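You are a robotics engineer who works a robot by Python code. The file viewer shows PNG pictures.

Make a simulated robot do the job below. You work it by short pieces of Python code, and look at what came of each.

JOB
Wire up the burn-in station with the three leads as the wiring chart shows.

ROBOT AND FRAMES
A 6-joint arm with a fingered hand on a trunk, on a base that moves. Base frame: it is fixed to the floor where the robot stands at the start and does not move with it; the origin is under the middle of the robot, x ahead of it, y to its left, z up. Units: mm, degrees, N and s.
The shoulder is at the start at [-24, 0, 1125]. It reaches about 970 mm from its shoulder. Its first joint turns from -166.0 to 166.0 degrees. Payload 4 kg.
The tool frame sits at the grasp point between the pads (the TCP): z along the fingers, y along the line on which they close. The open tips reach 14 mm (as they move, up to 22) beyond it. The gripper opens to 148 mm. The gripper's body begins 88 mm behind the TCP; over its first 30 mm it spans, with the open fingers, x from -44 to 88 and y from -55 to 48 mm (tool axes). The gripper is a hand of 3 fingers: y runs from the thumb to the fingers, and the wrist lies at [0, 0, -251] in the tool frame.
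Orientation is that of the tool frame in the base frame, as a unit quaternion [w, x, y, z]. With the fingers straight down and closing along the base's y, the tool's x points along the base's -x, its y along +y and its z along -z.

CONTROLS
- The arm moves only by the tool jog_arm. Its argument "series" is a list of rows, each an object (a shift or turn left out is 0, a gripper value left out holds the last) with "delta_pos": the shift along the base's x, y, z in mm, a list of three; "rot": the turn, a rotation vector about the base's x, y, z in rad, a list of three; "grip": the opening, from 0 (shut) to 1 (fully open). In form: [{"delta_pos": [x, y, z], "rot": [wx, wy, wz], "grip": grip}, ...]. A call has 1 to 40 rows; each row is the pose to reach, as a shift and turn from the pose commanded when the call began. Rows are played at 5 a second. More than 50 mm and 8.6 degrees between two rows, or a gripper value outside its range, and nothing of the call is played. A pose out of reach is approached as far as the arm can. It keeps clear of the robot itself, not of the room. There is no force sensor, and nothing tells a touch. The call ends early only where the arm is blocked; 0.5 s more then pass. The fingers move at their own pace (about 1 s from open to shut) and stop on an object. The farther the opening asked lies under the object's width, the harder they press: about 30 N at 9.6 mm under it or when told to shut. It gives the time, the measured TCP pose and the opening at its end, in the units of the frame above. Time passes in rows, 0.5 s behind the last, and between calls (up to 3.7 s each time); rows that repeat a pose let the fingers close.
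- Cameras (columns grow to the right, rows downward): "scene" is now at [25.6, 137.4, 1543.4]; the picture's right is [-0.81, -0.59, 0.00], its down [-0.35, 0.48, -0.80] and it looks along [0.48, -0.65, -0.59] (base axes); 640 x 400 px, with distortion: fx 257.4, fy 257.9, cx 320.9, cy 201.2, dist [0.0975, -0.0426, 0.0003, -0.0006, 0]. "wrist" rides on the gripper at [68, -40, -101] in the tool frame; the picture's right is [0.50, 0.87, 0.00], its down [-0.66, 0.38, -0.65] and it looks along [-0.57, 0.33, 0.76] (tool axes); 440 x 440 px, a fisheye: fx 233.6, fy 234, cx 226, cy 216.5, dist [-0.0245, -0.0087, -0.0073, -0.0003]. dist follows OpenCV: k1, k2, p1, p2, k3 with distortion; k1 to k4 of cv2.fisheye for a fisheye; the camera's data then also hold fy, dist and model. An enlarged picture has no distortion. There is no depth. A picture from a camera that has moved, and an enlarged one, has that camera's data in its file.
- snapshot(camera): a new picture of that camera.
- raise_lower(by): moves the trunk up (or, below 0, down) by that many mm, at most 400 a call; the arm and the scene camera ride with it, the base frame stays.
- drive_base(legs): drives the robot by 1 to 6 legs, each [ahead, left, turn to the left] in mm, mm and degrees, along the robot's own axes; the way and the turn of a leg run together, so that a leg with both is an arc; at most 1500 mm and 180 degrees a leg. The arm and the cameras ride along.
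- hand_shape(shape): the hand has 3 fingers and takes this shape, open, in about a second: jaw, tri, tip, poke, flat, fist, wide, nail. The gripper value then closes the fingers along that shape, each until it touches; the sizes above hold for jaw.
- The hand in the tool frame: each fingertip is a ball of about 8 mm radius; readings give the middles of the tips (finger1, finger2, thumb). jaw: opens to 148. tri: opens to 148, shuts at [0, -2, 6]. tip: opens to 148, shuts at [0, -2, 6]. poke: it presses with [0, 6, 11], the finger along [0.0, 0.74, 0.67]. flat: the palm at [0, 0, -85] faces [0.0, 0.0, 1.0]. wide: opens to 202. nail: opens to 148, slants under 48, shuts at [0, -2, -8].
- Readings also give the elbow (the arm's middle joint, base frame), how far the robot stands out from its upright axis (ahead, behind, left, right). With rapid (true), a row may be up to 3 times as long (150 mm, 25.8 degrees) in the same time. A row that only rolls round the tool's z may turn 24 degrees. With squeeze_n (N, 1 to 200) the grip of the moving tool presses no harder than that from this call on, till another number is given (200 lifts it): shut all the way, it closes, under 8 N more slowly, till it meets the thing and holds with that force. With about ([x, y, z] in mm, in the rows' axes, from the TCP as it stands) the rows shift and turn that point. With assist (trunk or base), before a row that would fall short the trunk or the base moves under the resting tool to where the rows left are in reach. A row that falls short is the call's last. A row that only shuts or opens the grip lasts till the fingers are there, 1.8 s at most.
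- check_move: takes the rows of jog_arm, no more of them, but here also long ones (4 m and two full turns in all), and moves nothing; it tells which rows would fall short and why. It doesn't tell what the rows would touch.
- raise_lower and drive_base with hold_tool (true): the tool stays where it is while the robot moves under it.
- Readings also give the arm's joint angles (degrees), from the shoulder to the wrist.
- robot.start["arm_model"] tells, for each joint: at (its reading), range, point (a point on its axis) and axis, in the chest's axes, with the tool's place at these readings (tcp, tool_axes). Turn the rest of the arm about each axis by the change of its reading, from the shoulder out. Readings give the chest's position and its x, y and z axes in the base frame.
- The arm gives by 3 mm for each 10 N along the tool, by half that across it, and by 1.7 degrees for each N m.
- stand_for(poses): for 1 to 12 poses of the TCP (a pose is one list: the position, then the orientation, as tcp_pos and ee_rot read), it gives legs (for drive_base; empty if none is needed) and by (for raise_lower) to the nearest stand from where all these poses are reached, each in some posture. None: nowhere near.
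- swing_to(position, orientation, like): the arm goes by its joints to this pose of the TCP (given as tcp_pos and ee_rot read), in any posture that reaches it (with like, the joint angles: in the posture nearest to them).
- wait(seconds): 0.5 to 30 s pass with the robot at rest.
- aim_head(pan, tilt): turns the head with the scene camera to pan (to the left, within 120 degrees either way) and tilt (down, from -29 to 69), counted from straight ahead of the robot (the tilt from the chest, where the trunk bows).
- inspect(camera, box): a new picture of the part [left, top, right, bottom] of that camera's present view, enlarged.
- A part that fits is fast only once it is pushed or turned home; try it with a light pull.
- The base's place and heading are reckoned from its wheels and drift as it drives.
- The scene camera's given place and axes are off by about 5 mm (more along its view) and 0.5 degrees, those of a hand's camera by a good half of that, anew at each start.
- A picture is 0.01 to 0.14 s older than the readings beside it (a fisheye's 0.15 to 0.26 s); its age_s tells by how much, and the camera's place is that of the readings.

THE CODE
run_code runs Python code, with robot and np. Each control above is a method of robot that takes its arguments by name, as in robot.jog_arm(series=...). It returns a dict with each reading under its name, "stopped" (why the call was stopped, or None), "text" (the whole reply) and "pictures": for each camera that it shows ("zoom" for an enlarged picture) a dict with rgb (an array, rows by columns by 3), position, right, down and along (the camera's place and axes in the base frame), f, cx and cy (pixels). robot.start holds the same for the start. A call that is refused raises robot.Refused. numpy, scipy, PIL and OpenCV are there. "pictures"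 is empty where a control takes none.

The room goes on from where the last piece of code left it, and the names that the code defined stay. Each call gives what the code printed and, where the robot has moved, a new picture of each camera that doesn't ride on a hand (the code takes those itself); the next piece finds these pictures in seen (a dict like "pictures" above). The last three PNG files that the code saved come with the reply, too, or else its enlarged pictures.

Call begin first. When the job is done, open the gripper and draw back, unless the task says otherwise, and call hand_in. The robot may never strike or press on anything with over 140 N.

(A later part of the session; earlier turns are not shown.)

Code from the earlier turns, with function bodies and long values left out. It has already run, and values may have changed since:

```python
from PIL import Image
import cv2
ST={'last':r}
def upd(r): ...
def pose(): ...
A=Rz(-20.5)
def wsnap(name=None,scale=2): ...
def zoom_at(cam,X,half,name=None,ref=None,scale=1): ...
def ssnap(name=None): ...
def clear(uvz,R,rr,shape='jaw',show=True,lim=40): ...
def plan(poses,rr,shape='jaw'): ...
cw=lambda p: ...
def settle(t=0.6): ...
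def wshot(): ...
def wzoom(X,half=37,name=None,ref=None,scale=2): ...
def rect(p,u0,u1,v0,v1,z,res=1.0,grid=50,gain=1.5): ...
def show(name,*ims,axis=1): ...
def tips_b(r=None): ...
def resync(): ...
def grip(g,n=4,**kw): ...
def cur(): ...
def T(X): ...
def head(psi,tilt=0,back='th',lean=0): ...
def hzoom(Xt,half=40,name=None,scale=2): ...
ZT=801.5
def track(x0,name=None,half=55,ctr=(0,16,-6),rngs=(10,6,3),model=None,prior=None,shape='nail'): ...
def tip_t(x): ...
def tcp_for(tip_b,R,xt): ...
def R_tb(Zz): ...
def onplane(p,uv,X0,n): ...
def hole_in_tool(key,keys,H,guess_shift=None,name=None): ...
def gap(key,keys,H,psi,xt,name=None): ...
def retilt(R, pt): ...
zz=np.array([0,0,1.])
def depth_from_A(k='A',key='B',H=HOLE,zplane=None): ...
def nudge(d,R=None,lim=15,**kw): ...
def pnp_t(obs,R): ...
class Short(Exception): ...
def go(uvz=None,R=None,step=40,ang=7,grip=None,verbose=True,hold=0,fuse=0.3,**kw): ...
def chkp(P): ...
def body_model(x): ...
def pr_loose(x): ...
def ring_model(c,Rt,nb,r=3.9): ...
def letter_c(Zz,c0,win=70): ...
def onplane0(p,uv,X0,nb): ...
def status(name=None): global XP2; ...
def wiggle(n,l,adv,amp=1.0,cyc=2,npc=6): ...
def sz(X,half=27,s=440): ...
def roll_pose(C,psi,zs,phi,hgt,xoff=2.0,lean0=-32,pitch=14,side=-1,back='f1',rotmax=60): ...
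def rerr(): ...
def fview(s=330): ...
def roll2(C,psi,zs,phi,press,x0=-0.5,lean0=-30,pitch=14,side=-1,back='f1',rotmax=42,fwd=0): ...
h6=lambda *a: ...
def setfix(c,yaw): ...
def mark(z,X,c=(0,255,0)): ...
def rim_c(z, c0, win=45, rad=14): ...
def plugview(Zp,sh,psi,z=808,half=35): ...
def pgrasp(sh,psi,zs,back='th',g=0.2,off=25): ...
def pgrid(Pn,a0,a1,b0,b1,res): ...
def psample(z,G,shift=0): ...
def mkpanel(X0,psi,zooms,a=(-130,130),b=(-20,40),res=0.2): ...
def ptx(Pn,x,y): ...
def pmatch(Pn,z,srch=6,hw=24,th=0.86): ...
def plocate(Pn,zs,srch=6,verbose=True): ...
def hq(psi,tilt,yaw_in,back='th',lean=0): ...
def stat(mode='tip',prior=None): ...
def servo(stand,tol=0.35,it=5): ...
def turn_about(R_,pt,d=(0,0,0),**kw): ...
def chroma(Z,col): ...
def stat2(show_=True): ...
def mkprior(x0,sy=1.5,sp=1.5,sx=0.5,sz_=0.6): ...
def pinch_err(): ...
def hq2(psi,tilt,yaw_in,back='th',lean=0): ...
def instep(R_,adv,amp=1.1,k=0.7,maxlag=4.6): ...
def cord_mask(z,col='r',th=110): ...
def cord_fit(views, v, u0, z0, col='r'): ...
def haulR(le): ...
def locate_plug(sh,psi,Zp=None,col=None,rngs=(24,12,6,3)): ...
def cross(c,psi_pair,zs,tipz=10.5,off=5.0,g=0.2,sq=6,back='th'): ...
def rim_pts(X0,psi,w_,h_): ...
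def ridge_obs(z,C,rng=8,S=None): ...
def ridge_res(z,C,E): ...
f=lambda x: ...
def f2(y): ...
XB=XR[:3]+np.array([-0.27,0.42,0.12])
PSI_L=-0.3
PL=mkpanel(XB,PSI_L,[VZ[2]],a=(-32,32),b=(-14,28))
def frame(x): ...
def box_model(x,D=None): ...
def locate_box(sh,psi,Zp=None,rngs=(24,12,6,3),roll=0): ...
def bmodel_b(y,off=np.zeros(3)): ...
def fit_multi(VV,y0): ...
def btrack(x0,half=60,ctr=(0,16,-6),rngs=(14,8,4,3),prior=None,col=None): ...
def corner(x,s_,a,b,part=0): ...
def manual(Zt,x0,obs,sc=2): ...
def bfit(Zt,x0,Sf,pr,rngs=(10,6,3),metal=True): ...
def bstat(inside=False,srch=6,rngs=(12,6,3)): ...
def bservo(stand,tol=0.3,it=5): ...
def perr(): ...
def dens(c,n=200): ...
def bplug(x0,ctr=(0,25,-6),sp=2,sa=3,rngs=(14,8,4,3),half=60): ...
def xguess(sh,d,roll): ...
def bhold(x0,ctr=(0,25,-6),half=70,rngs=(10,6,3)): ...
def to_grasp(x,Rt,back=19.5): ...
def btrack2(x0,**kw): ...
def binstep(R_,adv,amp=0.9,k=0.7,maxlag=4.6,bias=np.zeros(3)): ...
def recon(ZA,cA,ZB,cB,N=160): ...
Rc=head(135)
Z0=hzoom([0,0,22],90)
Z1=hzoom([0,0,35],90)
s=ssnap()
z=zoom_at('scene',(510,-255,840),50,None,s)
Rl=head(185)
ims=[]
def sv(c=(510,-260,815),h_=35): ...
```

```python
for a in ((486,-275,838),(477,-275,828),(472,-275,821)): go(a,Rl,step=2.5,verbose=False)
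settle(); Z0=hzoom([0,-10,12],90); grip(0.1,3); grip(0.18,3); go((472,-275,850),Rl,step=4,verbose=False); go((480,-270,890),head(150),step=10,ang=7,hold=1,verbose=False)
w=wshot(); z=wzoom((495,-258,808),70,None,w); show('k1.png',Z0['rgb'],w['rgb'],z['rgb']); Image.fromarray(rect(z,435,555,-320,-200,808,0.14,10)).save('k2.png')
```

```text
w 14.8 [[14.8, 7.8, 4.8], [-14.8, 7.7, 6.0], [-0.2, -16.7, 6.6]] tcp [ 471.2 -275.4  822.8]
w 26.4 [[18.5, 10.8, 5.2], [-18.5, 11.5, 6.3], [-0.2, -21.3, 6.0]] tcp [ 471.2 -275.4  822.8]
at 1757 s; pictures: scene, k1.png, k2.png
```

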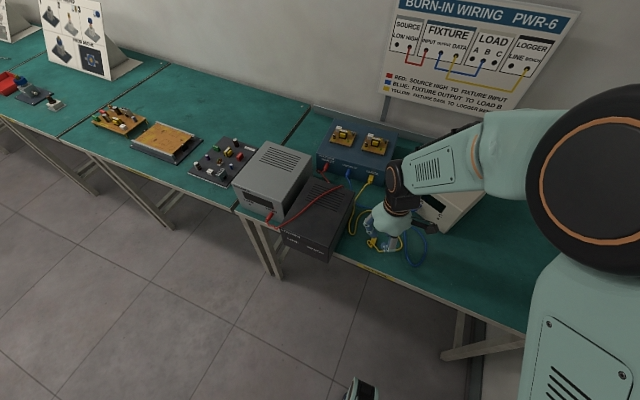

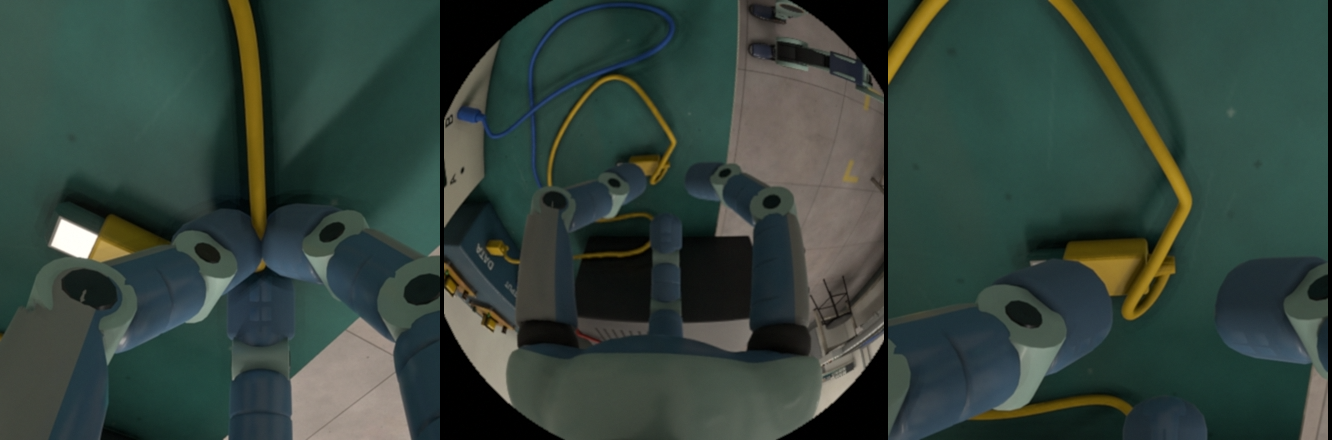

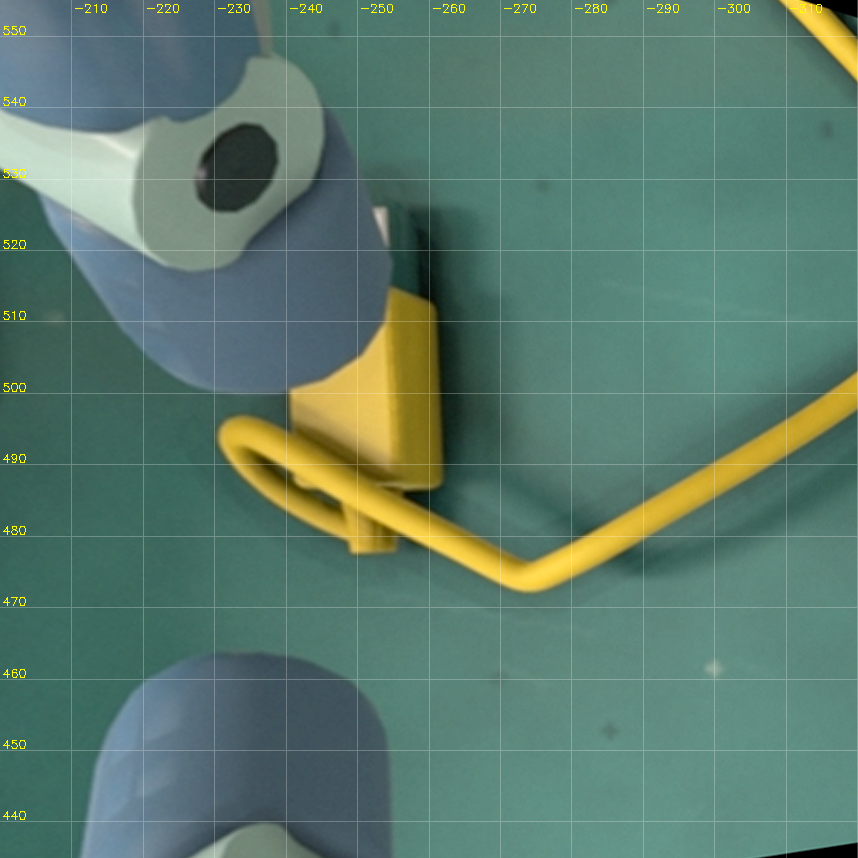

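```python
grip(0.5,4); th_t=np.array(ST['last']['fingertips'][2]); Rp=head(-90,12)
def at_tip(p,R_,t): return np.array(p,float)-(A.T@R_)@t
P=[((500,-270,900),head(30)),(at_tip((521,-228,860),Rp,th_t),Rp),(at_tip((521,-228,811),Rp,th_t),Rp),(at_tip((513,-260,811),Rp,th_t),Rp)]
plan(P,45,'jaw')
go(*P[0],step=15,ang=8,verbose=False); go(*P[1],step=15,ang=8,hold=1); settle(); w=wsnap(); z=wzoom((500,-251,808),55,None,cw(w)); 
sh,ps,x,im=locate_box(np.array([513,-251.5,807.9]),1,z,roll=90); Image.fromarray(im).save('k1.png'); print(tips_b())
```

```text
w 73.1 [[39.2, 22.0, 6.0], [-39.3, 21.9, 5.7], [-0.2, -45.5, 5.4]] tcp [ 480.2 -270.3  889.5]
[ 500. -270.  900.] [-26.9  30.3   0.  105.1  -5.6  37.9   1.5] True
   clear {}
[ 521.2 -271.4  874.7] [-30.5  38.5   0.   95.4 -19.4  47.4 135. ] True
   clear {}
[ 521.2 -271.4  825.7] [-30.1  44.    0.   94.8 -21.1  42.8 137. ] True
   clear {'logger': (39.3, 'cam'), 'table': (-0.3, 'th.2')}
[ 513.2 -303.4  825.7] [-27.6  41.6   0.  100.  -22.6  39.5 136.3] True
   clear {'logger': (39.3, 'cam'), 'table': (-0.3, 'th.2')}
t 1765.6 tcp [ 521.4 -270.6  875.7] err [0.2 0.7 1. ] [-0.1  0.  -0. ] w 73.1 j [-31, 38, 96, -20, 48, 135]
plug [ 509.9 -249.8  807.1] 1.5565273196425813 med 0.67 [-10.2 -35.1  60.7  -1.7  -0.1  90. ] iou 0.63
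[[ 558.6 -293.4  873.1]
 [ 480.1 -293.3  873.4]
 [ 519.2 -227.3  859.5]]
at 1766 s; pictures: scene, k1.png
```

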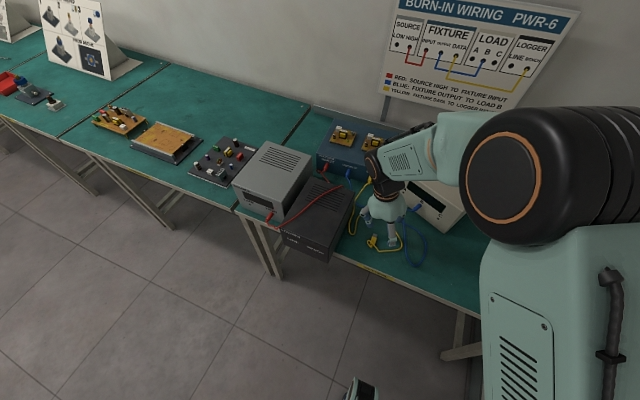

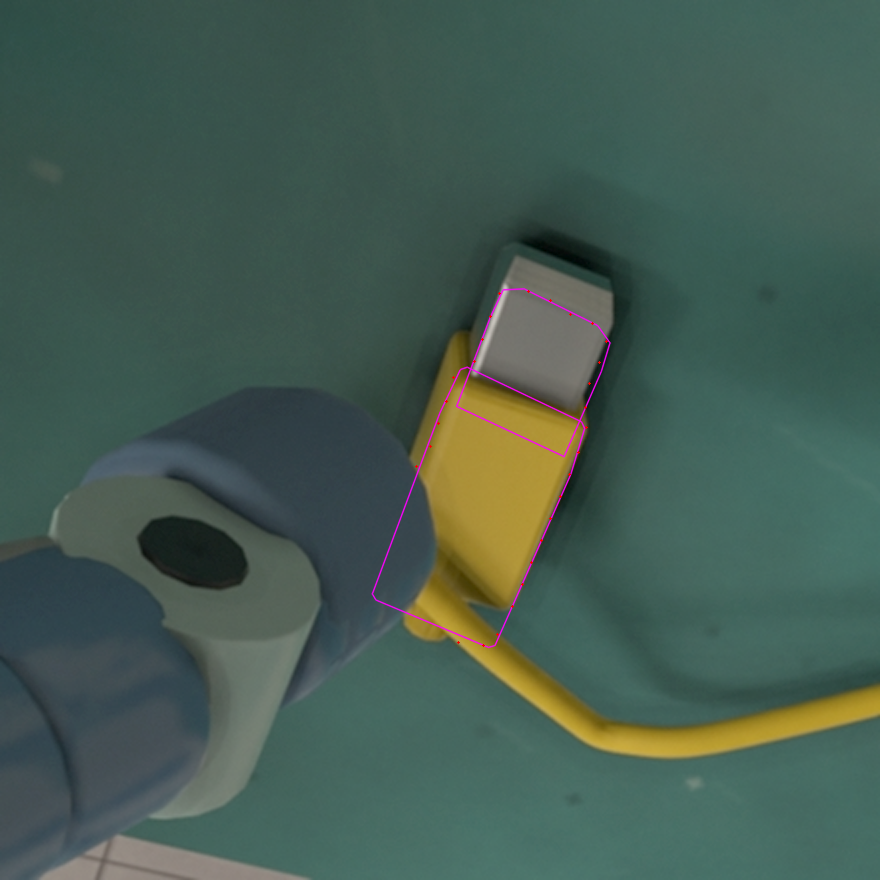

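```python
go(at_tip((523,-229,830),Rp,th_t),Rp,step=8,verbose=False); go(at_tip((523,-230,811.5),Rp,th_t),Rp,step=3,hold=1,fuse=0,verbose=False); print(tips_b()[2]); ims=[]
for p_ in ((523,-246,811.5),(519,-259,811.5)):
    go(at_tip(p_,Rp,th_t),Rp,step=2,hold=1,fuse=0,verbose=False); w=wshot(); z=wzoom((495,-258,808),70,None,w); ims.append(rect(z,450,550,-305,-205,808,0.2,10))
go(at_tip((522,-254,840),Rp,th_t),Rp,step=4,hold=1,verbose=False); w=wshot(); z=wzoom((495,-258,808),70,None,w); ims.append(rect(z,450,550,-305,-205,808,0.2,10)); show('k1.png',*ims)
```

```text
[ 523.6 -230.9  811.9]
at 1776 s; pictures: scene, k1.png
```

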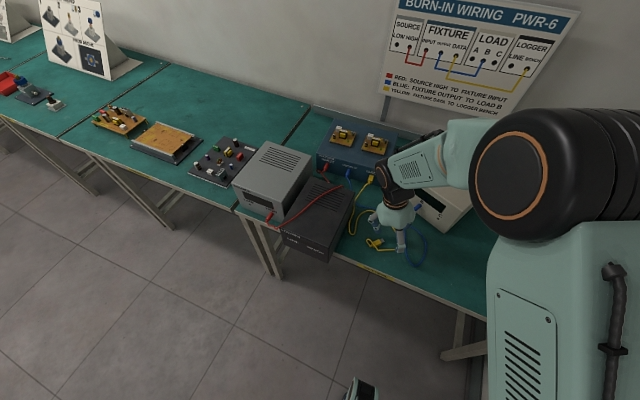

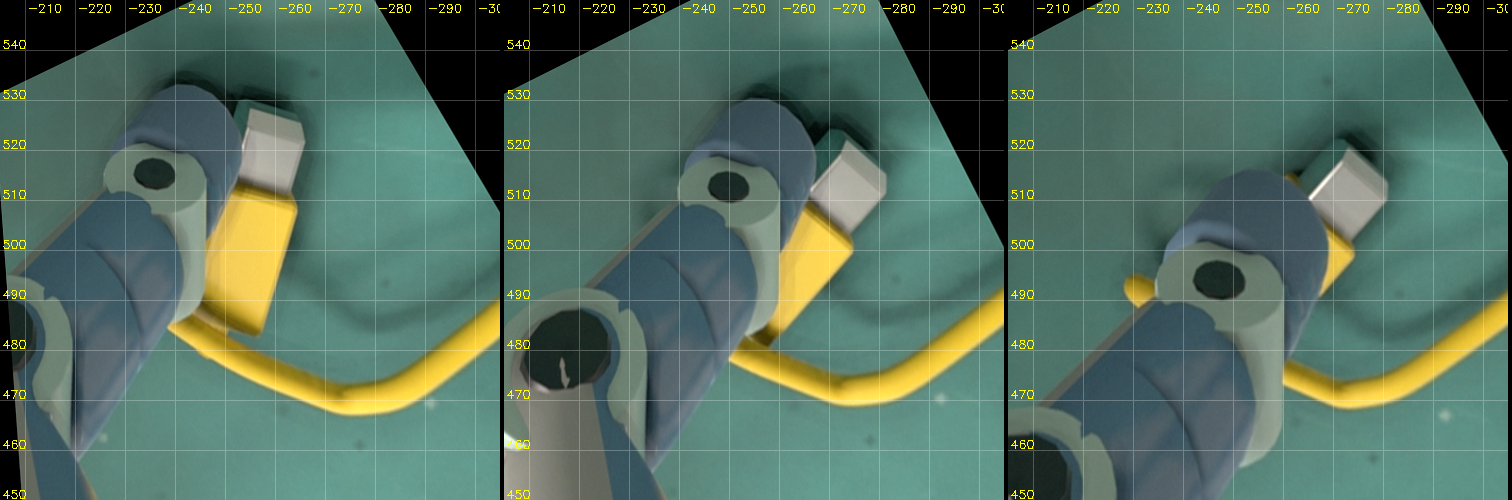

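```python
go((495,-262,900),head(-38),step=15,ang=7,verbose=False); r=upd(robot.hand_shape(shape='nail')); resync(); grip(0.2,6,squeeze_n=10)
go((478,-246,880),head(-38),step=10,hold=1,verbose=False); w=wshot(); z=wzoom((492,-257,808),55,None,w); V1=z
sh,ps,x,im=locate_box(np.array([507,-268,807.9]),-38,z,roll=90)
go((470,-262,870),head(-90),step=10,ang=7,hold=1,verbose=False); w=wshot(); V2=wzoom((492,-257,808),55,None,w)
show('k1.png',V1['rgb'],V2['rgb'],cv2.resize(im,(440,440))); show('k2.png',rect(V1,450,540,-300,-210,808,0.15,10),rect(V2,450,540,-300,-210,808,0.15,10))
```

```text
w 29.4 [[20.0, 12.6, -7.9], [-19.7, 12.2, -7.5], [-0.1, -23.3, -8.4]] tcp [ 494.5 -260.8  898.1]
plug [ 507.2 -268.5  807.3] -41.700152143497654 med 0.18 [ 1.8 37.1 73.5 93.6  0.1 90. ] iou 0.84
at 1787 s; pictures: scene, k1.png, k2.png
```

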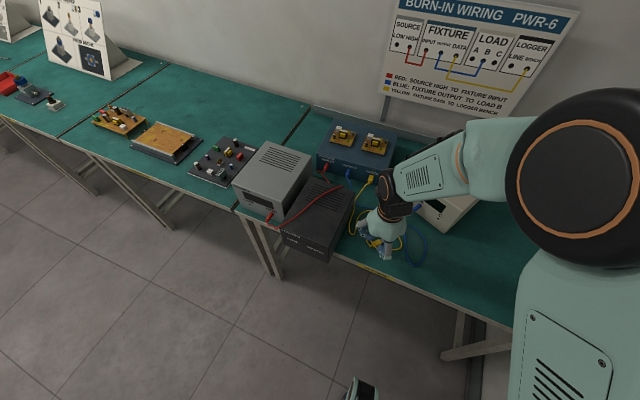

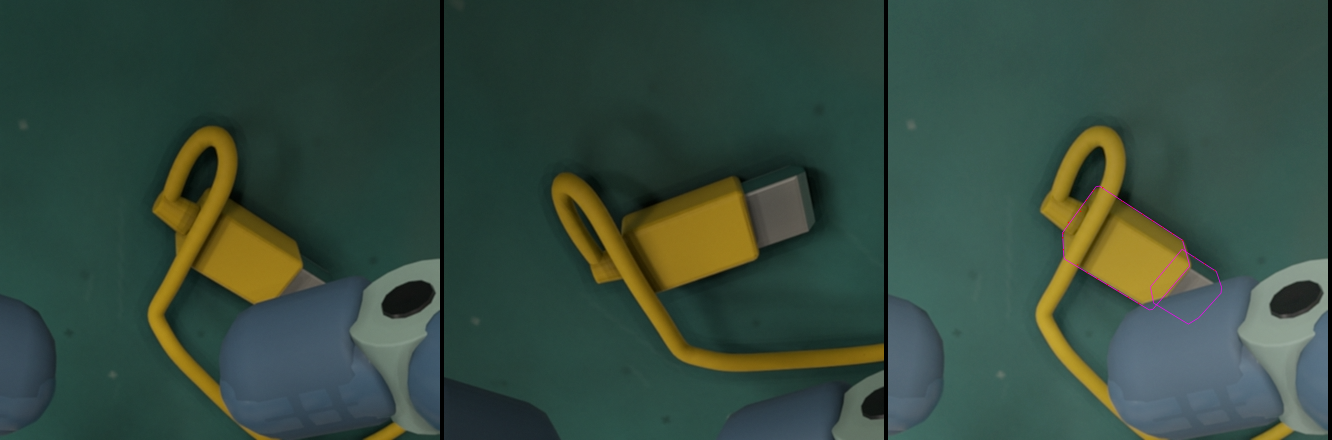

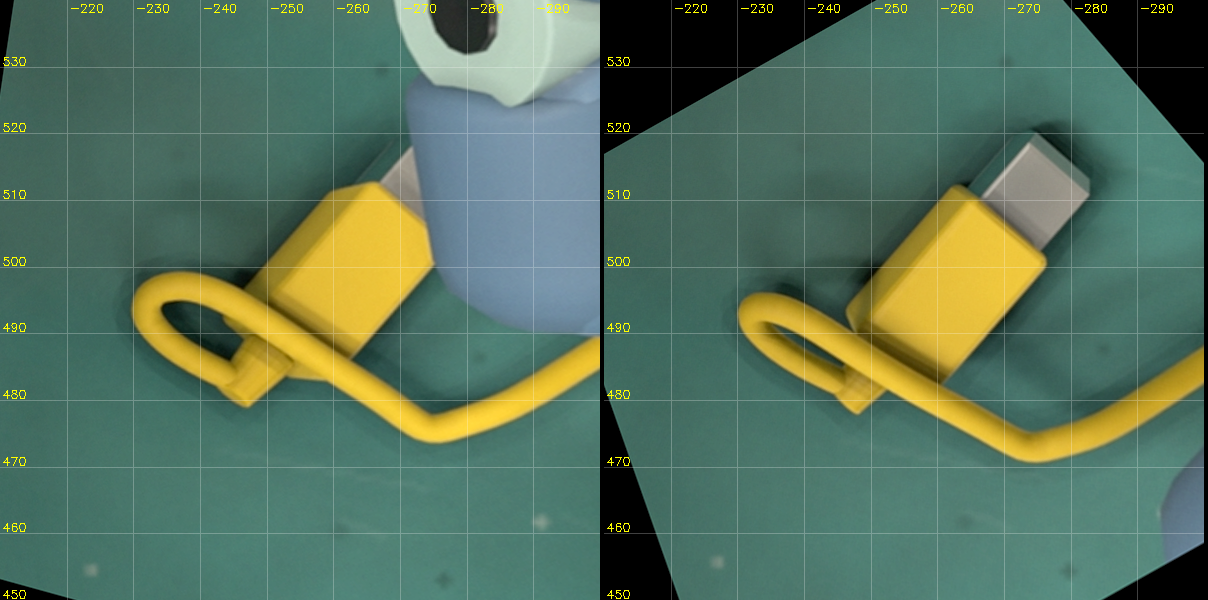

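```python
go((486,-250,850),head(-41.7),step=10,ang=7,verbose=False)
r=pgrasp(sh,-41.7,ZT+4.5,'th',off=25.0)
settle(); Zp=hzoom([0,8,-6],65); s_,ps,x,im=locate_box(np.r_[sh[:2],807.9],-41.7,Zp,roll=90); Image.fromarray(im).save('k1.png'); print(ST['last']['fingertips'])
```

```text
t 1789.9 tcp [ 488.4 -252.9  831.7] err [-0.1 -1.   0.7] [-0.1 -0.1 -0.3] w 29.4 j [-29, 38, 106, -8, 30, 77]
t 1791.7 tcp [ 490.  -251.8  814.4] err [1.5 0.1 0.4] [-0.1 -0.1 -0.3] w 29.4 j [-29, 40, 105, -8, 28, 78]
xy err [1.4 0.1]
t 1793.5 tcp [ 488.2 -253.   805.4] err [ 0.5 -1.1  2.4] [-0.1 -0.1 -0.3] w 29.4 j [-29, 42, 105, -8, 27, 78]
plug [ 508.4 -268.5  807.1] -40.68877514217256 med 0.47 [ 1.5 25.3 -3.9 88.8 -0.  89.9] iou 0.81
[[20.0, 12.6, -7.9], [-19.7, 12.2, -7.5], [-0.1, -23.3, -8.4]]
at 1794 s; pictures: scene, k1.png
```

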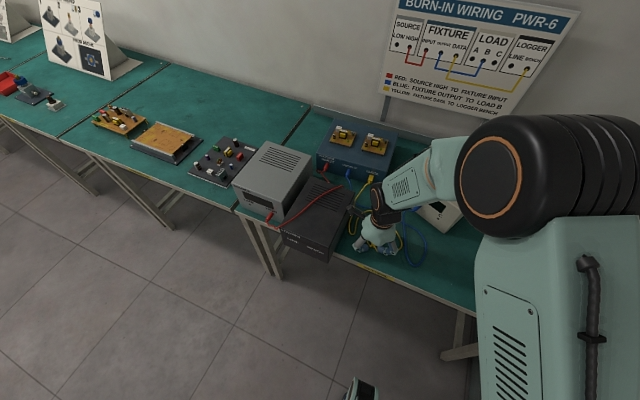

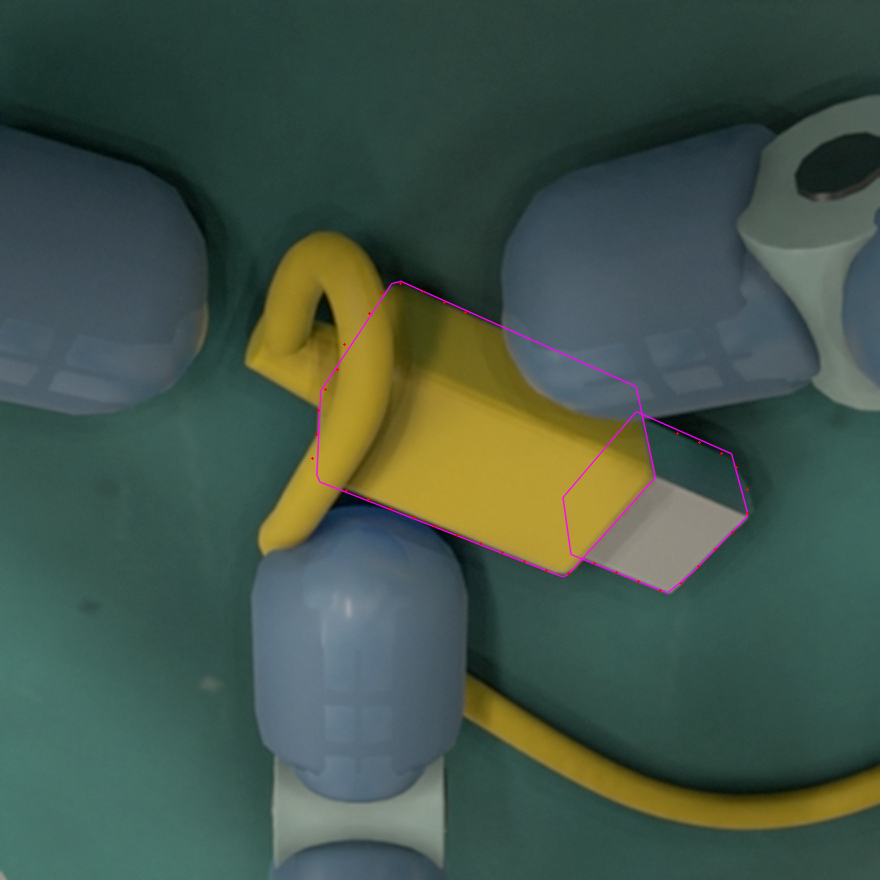

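```python
Rt=R_tb(Zp); e=Rt.T@np.array([x[0]-0.0,x[1]-26.0,0]); print(e)
nudge([e[0],e[1],-0.5],R=head(-40.9),ang=2); grip(0.16,3); nudge([0,0,-2.2]); settle(); Zp=hzoom([0,8,-6],65); s_,ps,x,im=locate_box(np.r_[s_[:2],807.9],-41,Zp,roll=90); Image.fromarray(im).save('k1.png'); print(ST['last']['fingertips'])
```

```text
[ 0.5  1.6 -0. ]
t 1794.8 tcp [ 487.7 -251.1  803. ] err [-0.5 -0.8  0.5] [-0.  -0.2 -0.1] w 29.6 j [-29, 42, 105, -8, 27, 77]
w 23.1 [[16.5, 9.5, -7.6], [-16.4, 10.5, -6.8], [-0.6, -20.5, -7.9]] tcp [ 487.7 -251.2  803. ]
t 1796.7 tcp [ 490.2 -250.5  801.1] err [ 2.  -0.2  0.8] [-0.  -0.2 -0.2] w 23.1 j [-29, 42, 104, -8, 27, 77]
plug [ 506.8 -266.6  809.2] -46.582585511226824 med 0.29 [-0.3 24.5 -7.7 95.5  0.  89.9] iou 0.73
[[16.5, 9.5, -7.6], [-16.4, 10.5, -6.8], [-0.6, -20.5, -7.9]]
at 1797 s; pictures: scene, k1.png
```

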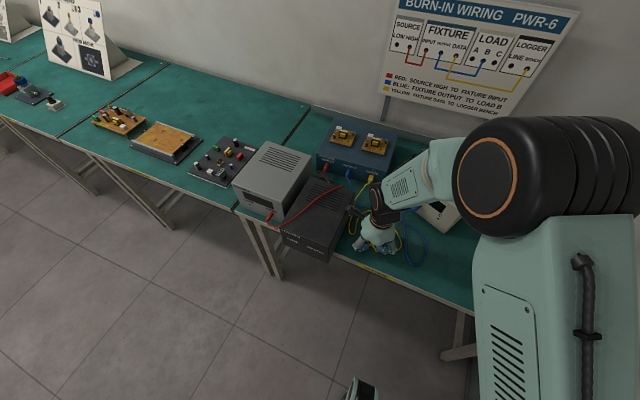

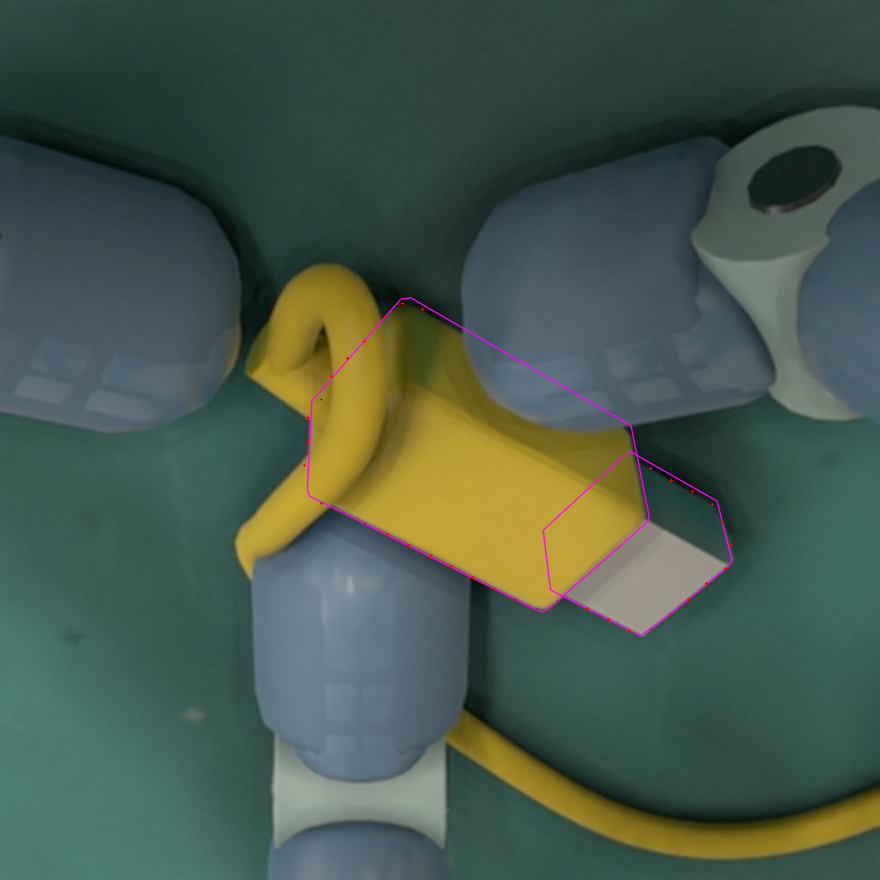

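```python
nudge([-0.8,0.0,0.3],verbose=False); grip(0.13,3); grip(0.097,4); settle(); Z0=hzoom([0,12,-6],65)
nudge([0,0,14],step=3); go(cur()+[0,0,14],step=5,hold=1,fuse=0,verbose=False); x,Zw,im=btrack2([0,28.5,-6,91,2,90]); Image.fromarray(im).save('k1.png'); Image.fromarray(Z0['rgb']).save('k2.png')
```

```text
w 17.8 [[13.6, 8.2, -9.1], [-14.8, 7.3, -9.5], [-0.9, -15.1, -9.5]] tcp [ 487.5 -249.1  801.2]
w 14.1 [[14.6, 7.2, -7.7], [-13.8, 5.9, -7.8], [-0.1, -13.4, -8.6]] tcp [ 487.6 -249.2  801.1]
t 1802.3 tcp [ 488.6 -250.3  815.2] err [1.2 0.1 0.6] [-0.  -0.2 -0.1] w 13.2 j [-29, 40, 105, -8, 28, 77]
in hand [-0.34, 28.76, -5.46, 91.93, -0.42, 89.92] sd [0.32, 0.26, 0.38, 0.6, 0.68, 1.48] med 0.27 n 99 tips [[14.6, 7.2, -7.7], [-13.9, 6.8, -8.2], [0.6, -14.2, -8.2]]
at 1804 s; pictures: scene, k1.png, k2.png
```

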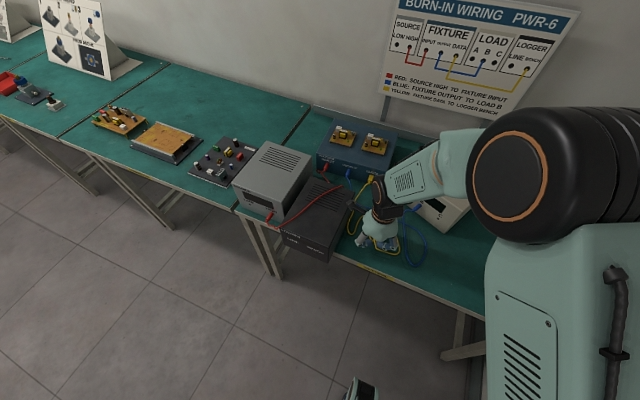

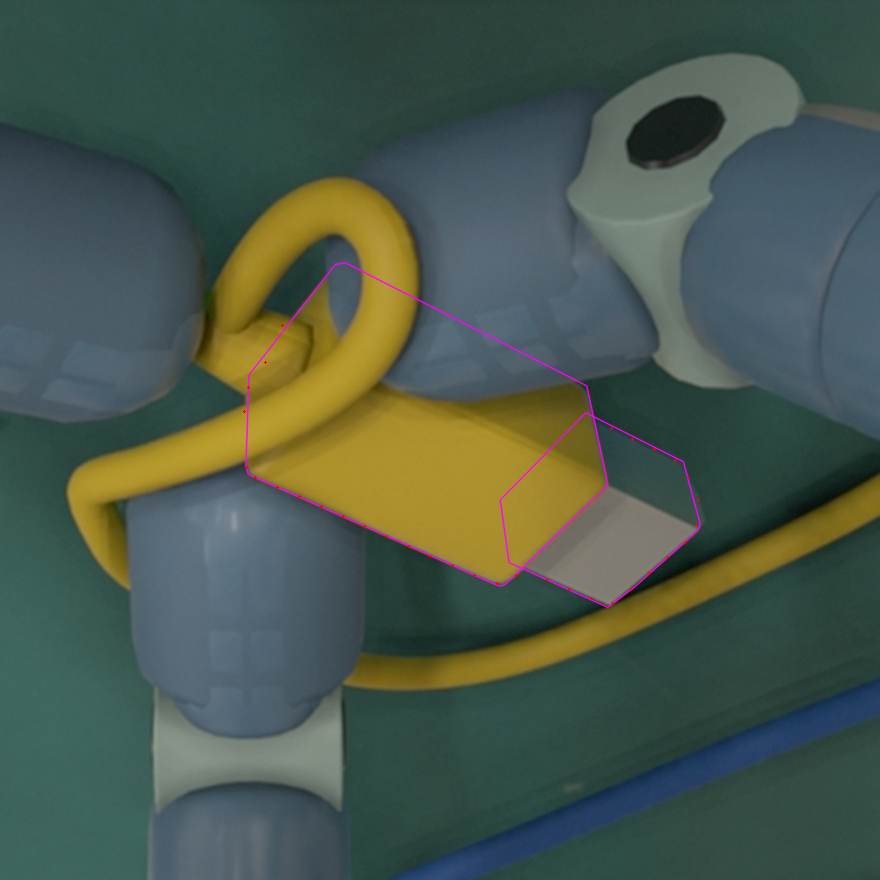

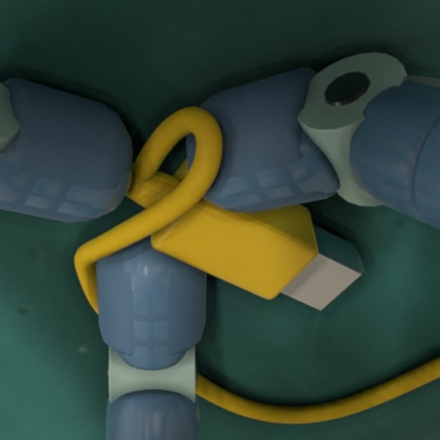

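```python
n,l=PL['n'],PL['l']; RB=hq2(PSI_L,0,91.9,'th',0); tipT=x[:3]+frame(x)[0]*13
a=XB+PL['shift']-20*n-(A.T@RB)@tipT; print(a,PL['shift'])
P=[((440,-255,860),head(-30)),((360,-245,865),hq2(-10,4,90,'th',0)),((315,-200,862),hq2(0,6,90,'th',0)),((310,-130,850),hq2(0,3,91,'th',0)),(a,RB)]
plan(P,15,'nail')
```

```text
[ 316.7 -114.7  839.4] [ 6.4 -1.6 -0.5]
[ 440. -255.  860.] [-31.8  31.1   0.  114.6  -8.6  28.1  69.4] True
   clear {'logger': (12.0, 'cam'), 'table': (25.9, 'th.2')}
[ 360. -245.  865.] [-41.2  25.4   0.  128.4 -25.   19.6  74.7] True
   clear {}
[ 315. -200.  862.] [-51.4  26.5   0.  129.6 -35.4  18.6  84.9] True
   clear {'logger': (17.2, 'f1.0')}
[ 310. -130.  850.] [-56.1  33.4   0.  117.7 -21.7  24.5  74.9] True
   clear {'logger': (25.6, 'f1.0')}
[ 316.7 -114.7  839.4] [-55.   36.6   0.  112.8 -13.9  27.   65.9] True
   clear {'logger': (19.3, 'f2.0')}
at 1804 s; pictures: none, as the robot has not moved
```

```python
go((480,-262,860),head(-38),step=8,verbose=False); go((440,-262,878),head(-30),step=8,verbose=False)
for p_,R_ in P[1:]: go(p_,R_,step=8,ang=3,verbose=False)
J=dict(back='th',col='y',ctr=(0,27,-8),Pn=PL,hole=XB.copy(),aux=[],x=x.copy(),pz=x[2]+(5.5-x[1])*np.tan(np.radians(x[4])),vb=True)
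im=bstat(srch=8); Image.fromarray(im).save('k1.png'); Image.fromarray(wsnap()['rgb']).resize((660,660),Image.LANCZOS).save('k2.png')
```

```text
panel: n=7 span -16..6 rms 0.21 shift [ 7.5 -2.3 -1. ]
  hole-tip 21.25 -0.94 0.92 | hole-sh 34.25 -1.00 0.98 | pitch 0.3 yaw -0.3 roll 0.1 | lag 0.9 -0.5 0.6 | x [-0.4, 28.8, -5.0, 92.1, -0.2, 90.2] med 0.52 tips [[14.6, 7.2, -7.7], [-14.1, 6.5, -6.9], [0.6, -14.2, -8.2]]
at 1815 s; pictures: scene, k1.png, k2.png
```

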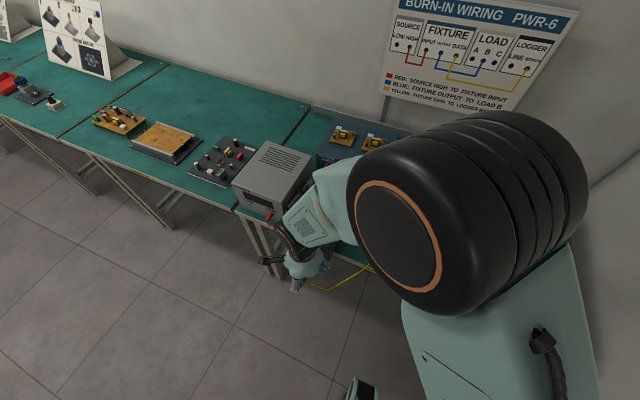

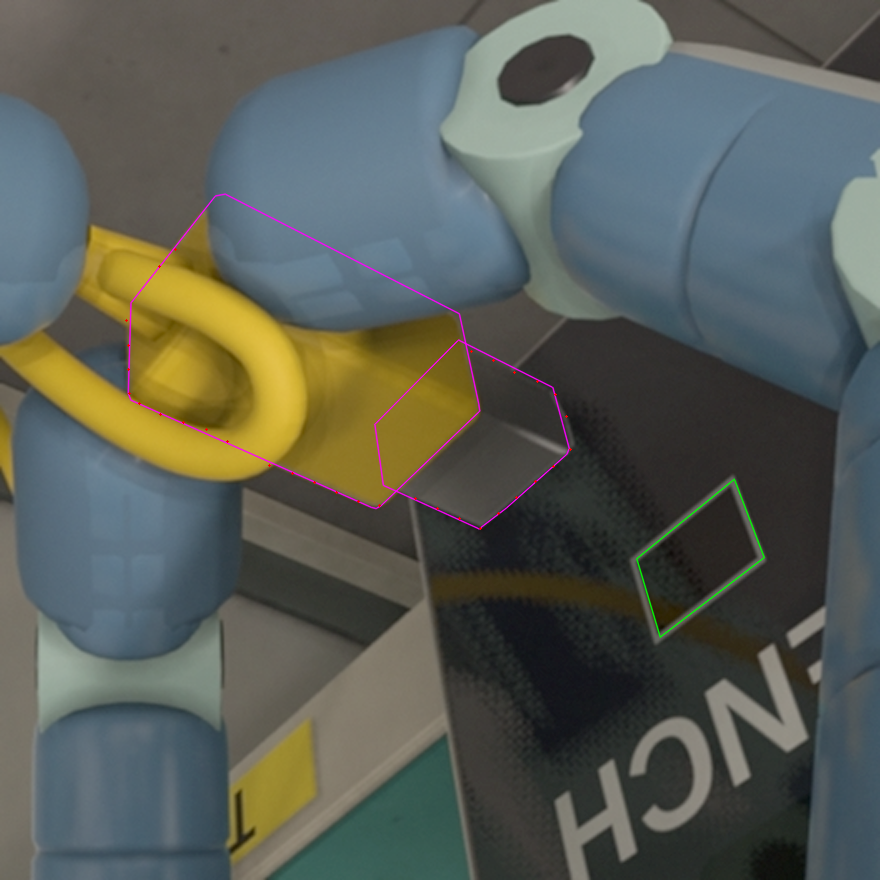

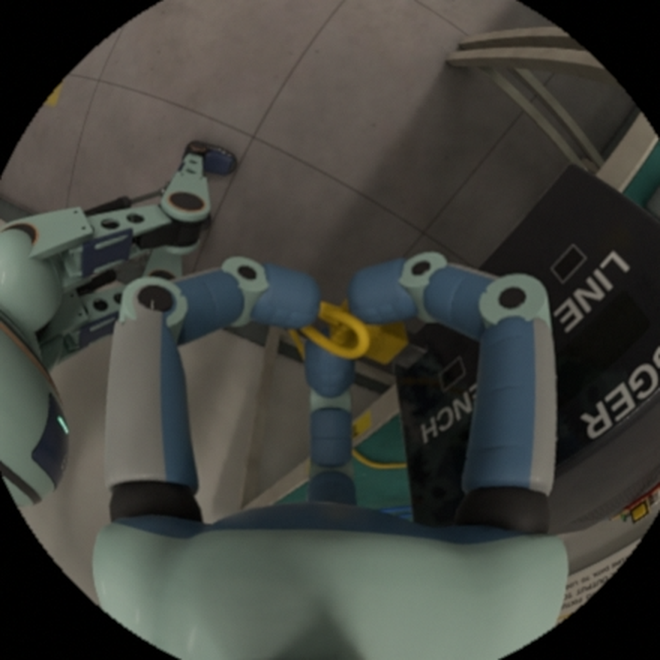

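```python
RB=hq2(PSI_L,1.5,92.0,'th',0); a=retilt(RB,tipT)+J['vt']-9*n; go(a,RB,step=3,hold=1,fuse=0)
bservo(8,0.6,1); im=bservo(2.2,0.4,4); Image.fromarray(im).save('k1.png'); clear(T(pose()[0])-PL['shift'],pose()[1],15,'nail')
```

```text
t 1816.8 tcp [ 329.5 -116.1  838.8] err [ 0.8 -0.4 -0.3] [-0.1  0.5 -0. ] w 13.2 j [-54, 37, 112, -16, 27, 67]
   panel: n=10 span -22..17 rms 0.22 shift [ 5.6 -1.2 -0.2]
  hole-tip 8.05 0.73 0.59 | hole-sh 21.05 0.78 0.84 | pitch 1.1 yaw 0.2 roll 0.6 | lag -0.4 0.3 0.4 | x [-0.3, 28.8, -5.1, 91.6, 0.1, 90.5] med 0.34 tips [[14.6, 7.2, -7.7], [-14.1, 6.5, -6.9], [0.6, -14.2, -8.2]]
   panel: n=10 span -22..17 rms 0.21 shift [ 6.5 -0.6 -0.7]
  hole-tip 7.71 0.96 -0.08 | hole-sh 20.70 1.04 0.16 | pitch 1.0 yaw 0.3 roll 0.7 | lag -0.9 1.5 0.1 | x [-0.3, 28.8, -5.0, 91.5, 0.1, 90.7] med 0.30 tips [[14.6, 7.2, -7.7], [-14.1, 6.5, -6.9], [0.6, -14.2, -8.2]]
   panel: n=10 span -22..17 rms 0.21 shift [ 6.6 -0.6 -0.8]
  hole-tip 7.87 0.84 -0.27 | hole-sh 20.87 0.92 -0.03 | pitch 1.1 yaw 0.3 roll 1.0 | lag -0.9 1.5 0.1 | x [-0.3, 28.7, -5.1, 91.5, 0.1, 90.9] med 0.32 tips [[14.6, 7.2, -7.7], [-14.1, 6.5, -6.9], [0.6, -14.2, -8.2]]
   panel: n=8 span -22..17 rms 0.07 shift [ 5.6 -0.9  0.3]
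  hole-tip 1.68 -0.65 0.15 | hole-sh 14.68 -0.57 0.38 | pitch 1.0 yaw 0.4 roll 0.9 | lag -0.9 -0.2 -0.0 | x [-0.3, 28.8, -5.1, 91.5, 0.2, 90.9] med 0.39 tips [[14.6, 7.2, -7.7], [-14.1, 6.5, -6.9], [0.6, -14.2, -8.2]]
   panel: n=8 span -22..17 rms 0.05 shift [ 5.5 -0.4  0.5]
  hole-tip 2.18 0.66 0.11 | hole-sh 15.18 0.79 0.36 | pitch 1.1 yaw 0.6 roll 1.0 | lag 1.0 0.2 -0.5 | x [-0.3, 28.7, -5.1, 91.3, 0.1, 91.0] med 0.35 tips [[14.6, 7.2, -7.7], [-14.1, 6.5, -6.9], [0.6, -14.2, -8.2]]
   panel: n=8 span -22..17 rms 0.05 shift [ 5.6 -1.5 -0.5]
  hole-tip 2.46 -0.09 0.36 | hole-sh 15.45 0.02 0.57 | pitch 1.0 yaw 0.5 roll 1.1 | lag -0.3 0.1 0.3 | x [-0.3, 28.8, -5.1, 91.4, 0.2, 91.1] med 0.28 tips [[14.6, 7.2, -7.7], [-14.1, 6.5, -6.9], [0.6, -14.2, -8.2]]
{'logger': (7.6, 'f2.0')}
at 1823 s; pictures: scene, k1.png
```

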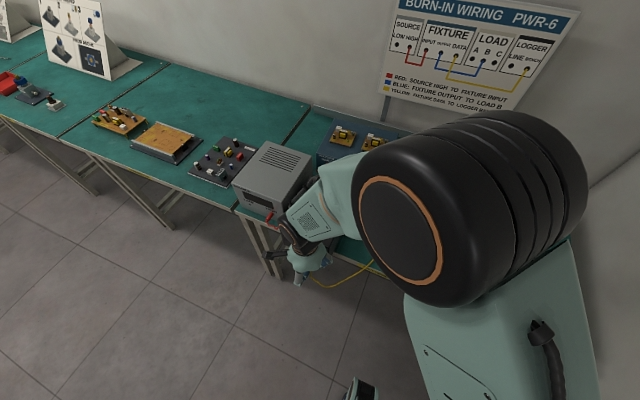

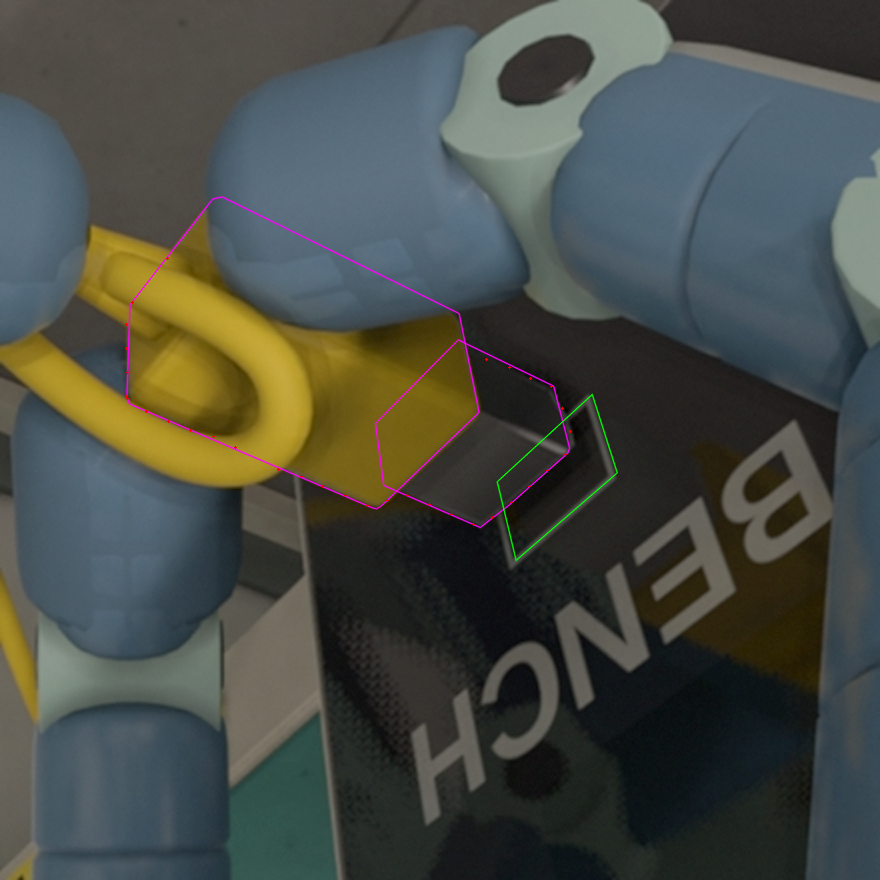

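```python
J['hole']=XB-0.35*l; J['vb']=False; ims=[]
nudge(n*3.2-0.4*l+0.3*zz,verbose=False); wiggle(n,l,1.8,0.6); ims.append(cv2.resize(bstat(True),(440,440))); print(perr()); clear(T(pose()[0])-PL['shift'],pose()[1],15,'nail')
if J['vt']@n<-1.5:
    ims.append(binstep(hq2(PSI_L,4.5,91.5,'th',-0.5),1.5,amp=0.6,bias=np.array([0,0,-0.4])))
show('k1.png',*ims); Image.fromarray(J['im']).save('k2.png')
```

```text
err [-0.   0.3 -0.7]
  hole-tip -2.35 -0.01 -1.06 | hole-sh 10.65 -0.16 -0.70 | pitch 1.6 yaw -0.7 roll 0.4 | lag 0.1 -0.4 0.7 | x [-0.5, 28.7, -5.6, 92.6, -0.4, 90.4] med 0.61 tips [[14.6, 7.2, -7.7], [-14.1, 6.5, -6.9], [0.6, -14.2, -8.2]]
[-0.  -0.4 -0.1]
{'logger': (4.7, 'f2.0')}
err [0.9 0.5 1.5]
  hole-tip -3.08 -0.42 -1.02 | hole-sh 9.92 -0.16 -1.17 | pitch -0.7 yaw 1.1 roll -1.1 | lag -0.9 -0.5 -1.5 | x [0.4, 27.3, -3.6, 90.3, 5.3, 89.5] med 0.47 tips [[14.6, 7.2, -7.7], [-14.1, 6.5, -6.9], [0.6, -14.2, -8.2]]
     perr [ 0.   0.2 -1.4] {'logger': (4.5, 'f2.0')}
at 1832 s; pictures: scene, k1.png, k2.png
```

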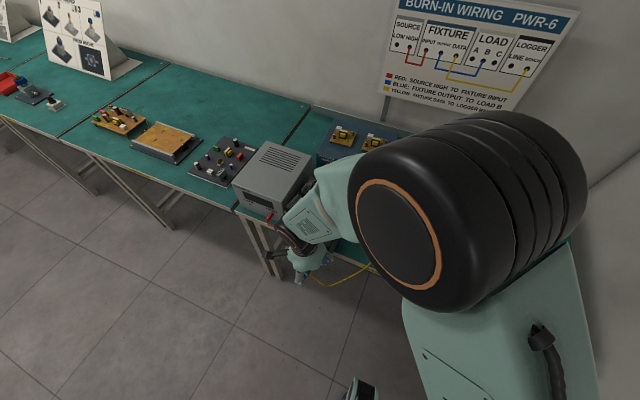

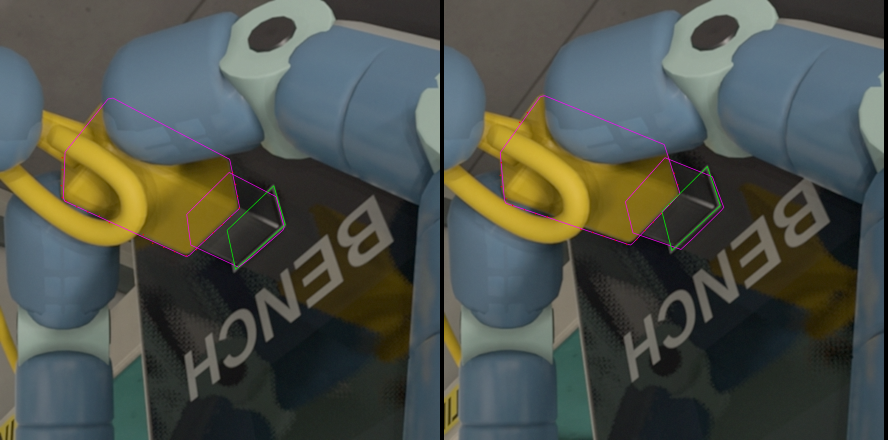

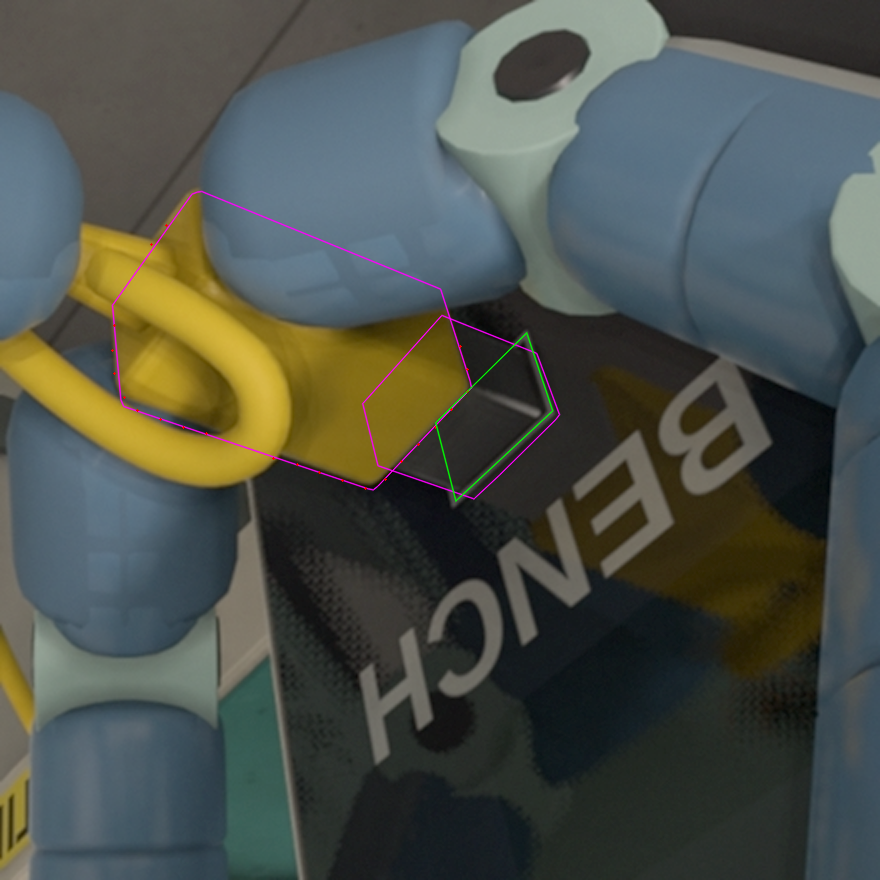

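```python
ims=[binstep(hq2(PSI_L,t,91.0,'th',0),1.6,amp=0.8,bias=np.array([0,0,-0.4])) for t in (7,10,12.5)]; show('k1.png',*ims); print(PL['shift'])
```

```text
err [-1.7 -0.5  0.9]
  hole-tip -3.30 -0.48 -0.99 | hole-sh 9.69 -0.23 -0.59 | pitch 1.7 yaw 1.1 roll -1.6 | lag 1.8 0.4 -0.9 | x [0.7, 27.0, -3.8, 89.8, 5.1, 88.7] med 0.47 tips [[14.6, 7.2, -7.7], [-14.1, 6.5, -6.9], [0.6, -14.2, -8.2]]
     perr [0.  0.2 0. ] {'logger': (6.5, 'f1.0')}
err [-1.2  0.5  0.8]
  hole-tip -4.27 -0.82 -1.30 | hole-sh 8.71 -0.56 -0.49 | pitch 3.6 yaw 1.1 roll -2.3 | lag 1.2 -0.5 -0.8 | x [0.5, 26.3, -3.2, 89.8, 6.2, 87.6] med 0.54 tips [[14.6, 7.2, -7.7], [-14.1, 6.5, -6.9], [0.6, -15.0, -8.0]]
     perr [-0.  -0.2  0.8] {'logger': (5.7, 'f1.0')}
err [-1.  -0.4  1.2]
  hole-tip -5.77 -0.79 -1.31 | hole-sh 7.22 -0.36 -0.99 | pitch 1.4 yaw 1.9 roll -2.9 | lag 0.9 0.4 -1.3 | x [0.7, 25.5, -0.7, 89.0, 11.0, 87.2] med 0.66 tips [[14.6, 7.2, -7.7], [-14.1, 6.5, -6.9], [0.6, -14.7, -8.1]]
     perr [ 0.   0.3 -0.5] {'logger': (5.1, 'f1.0')}
[ 4.8 -1.1 -0.2]
at 1844 s; pictures: scene, k1.png
```

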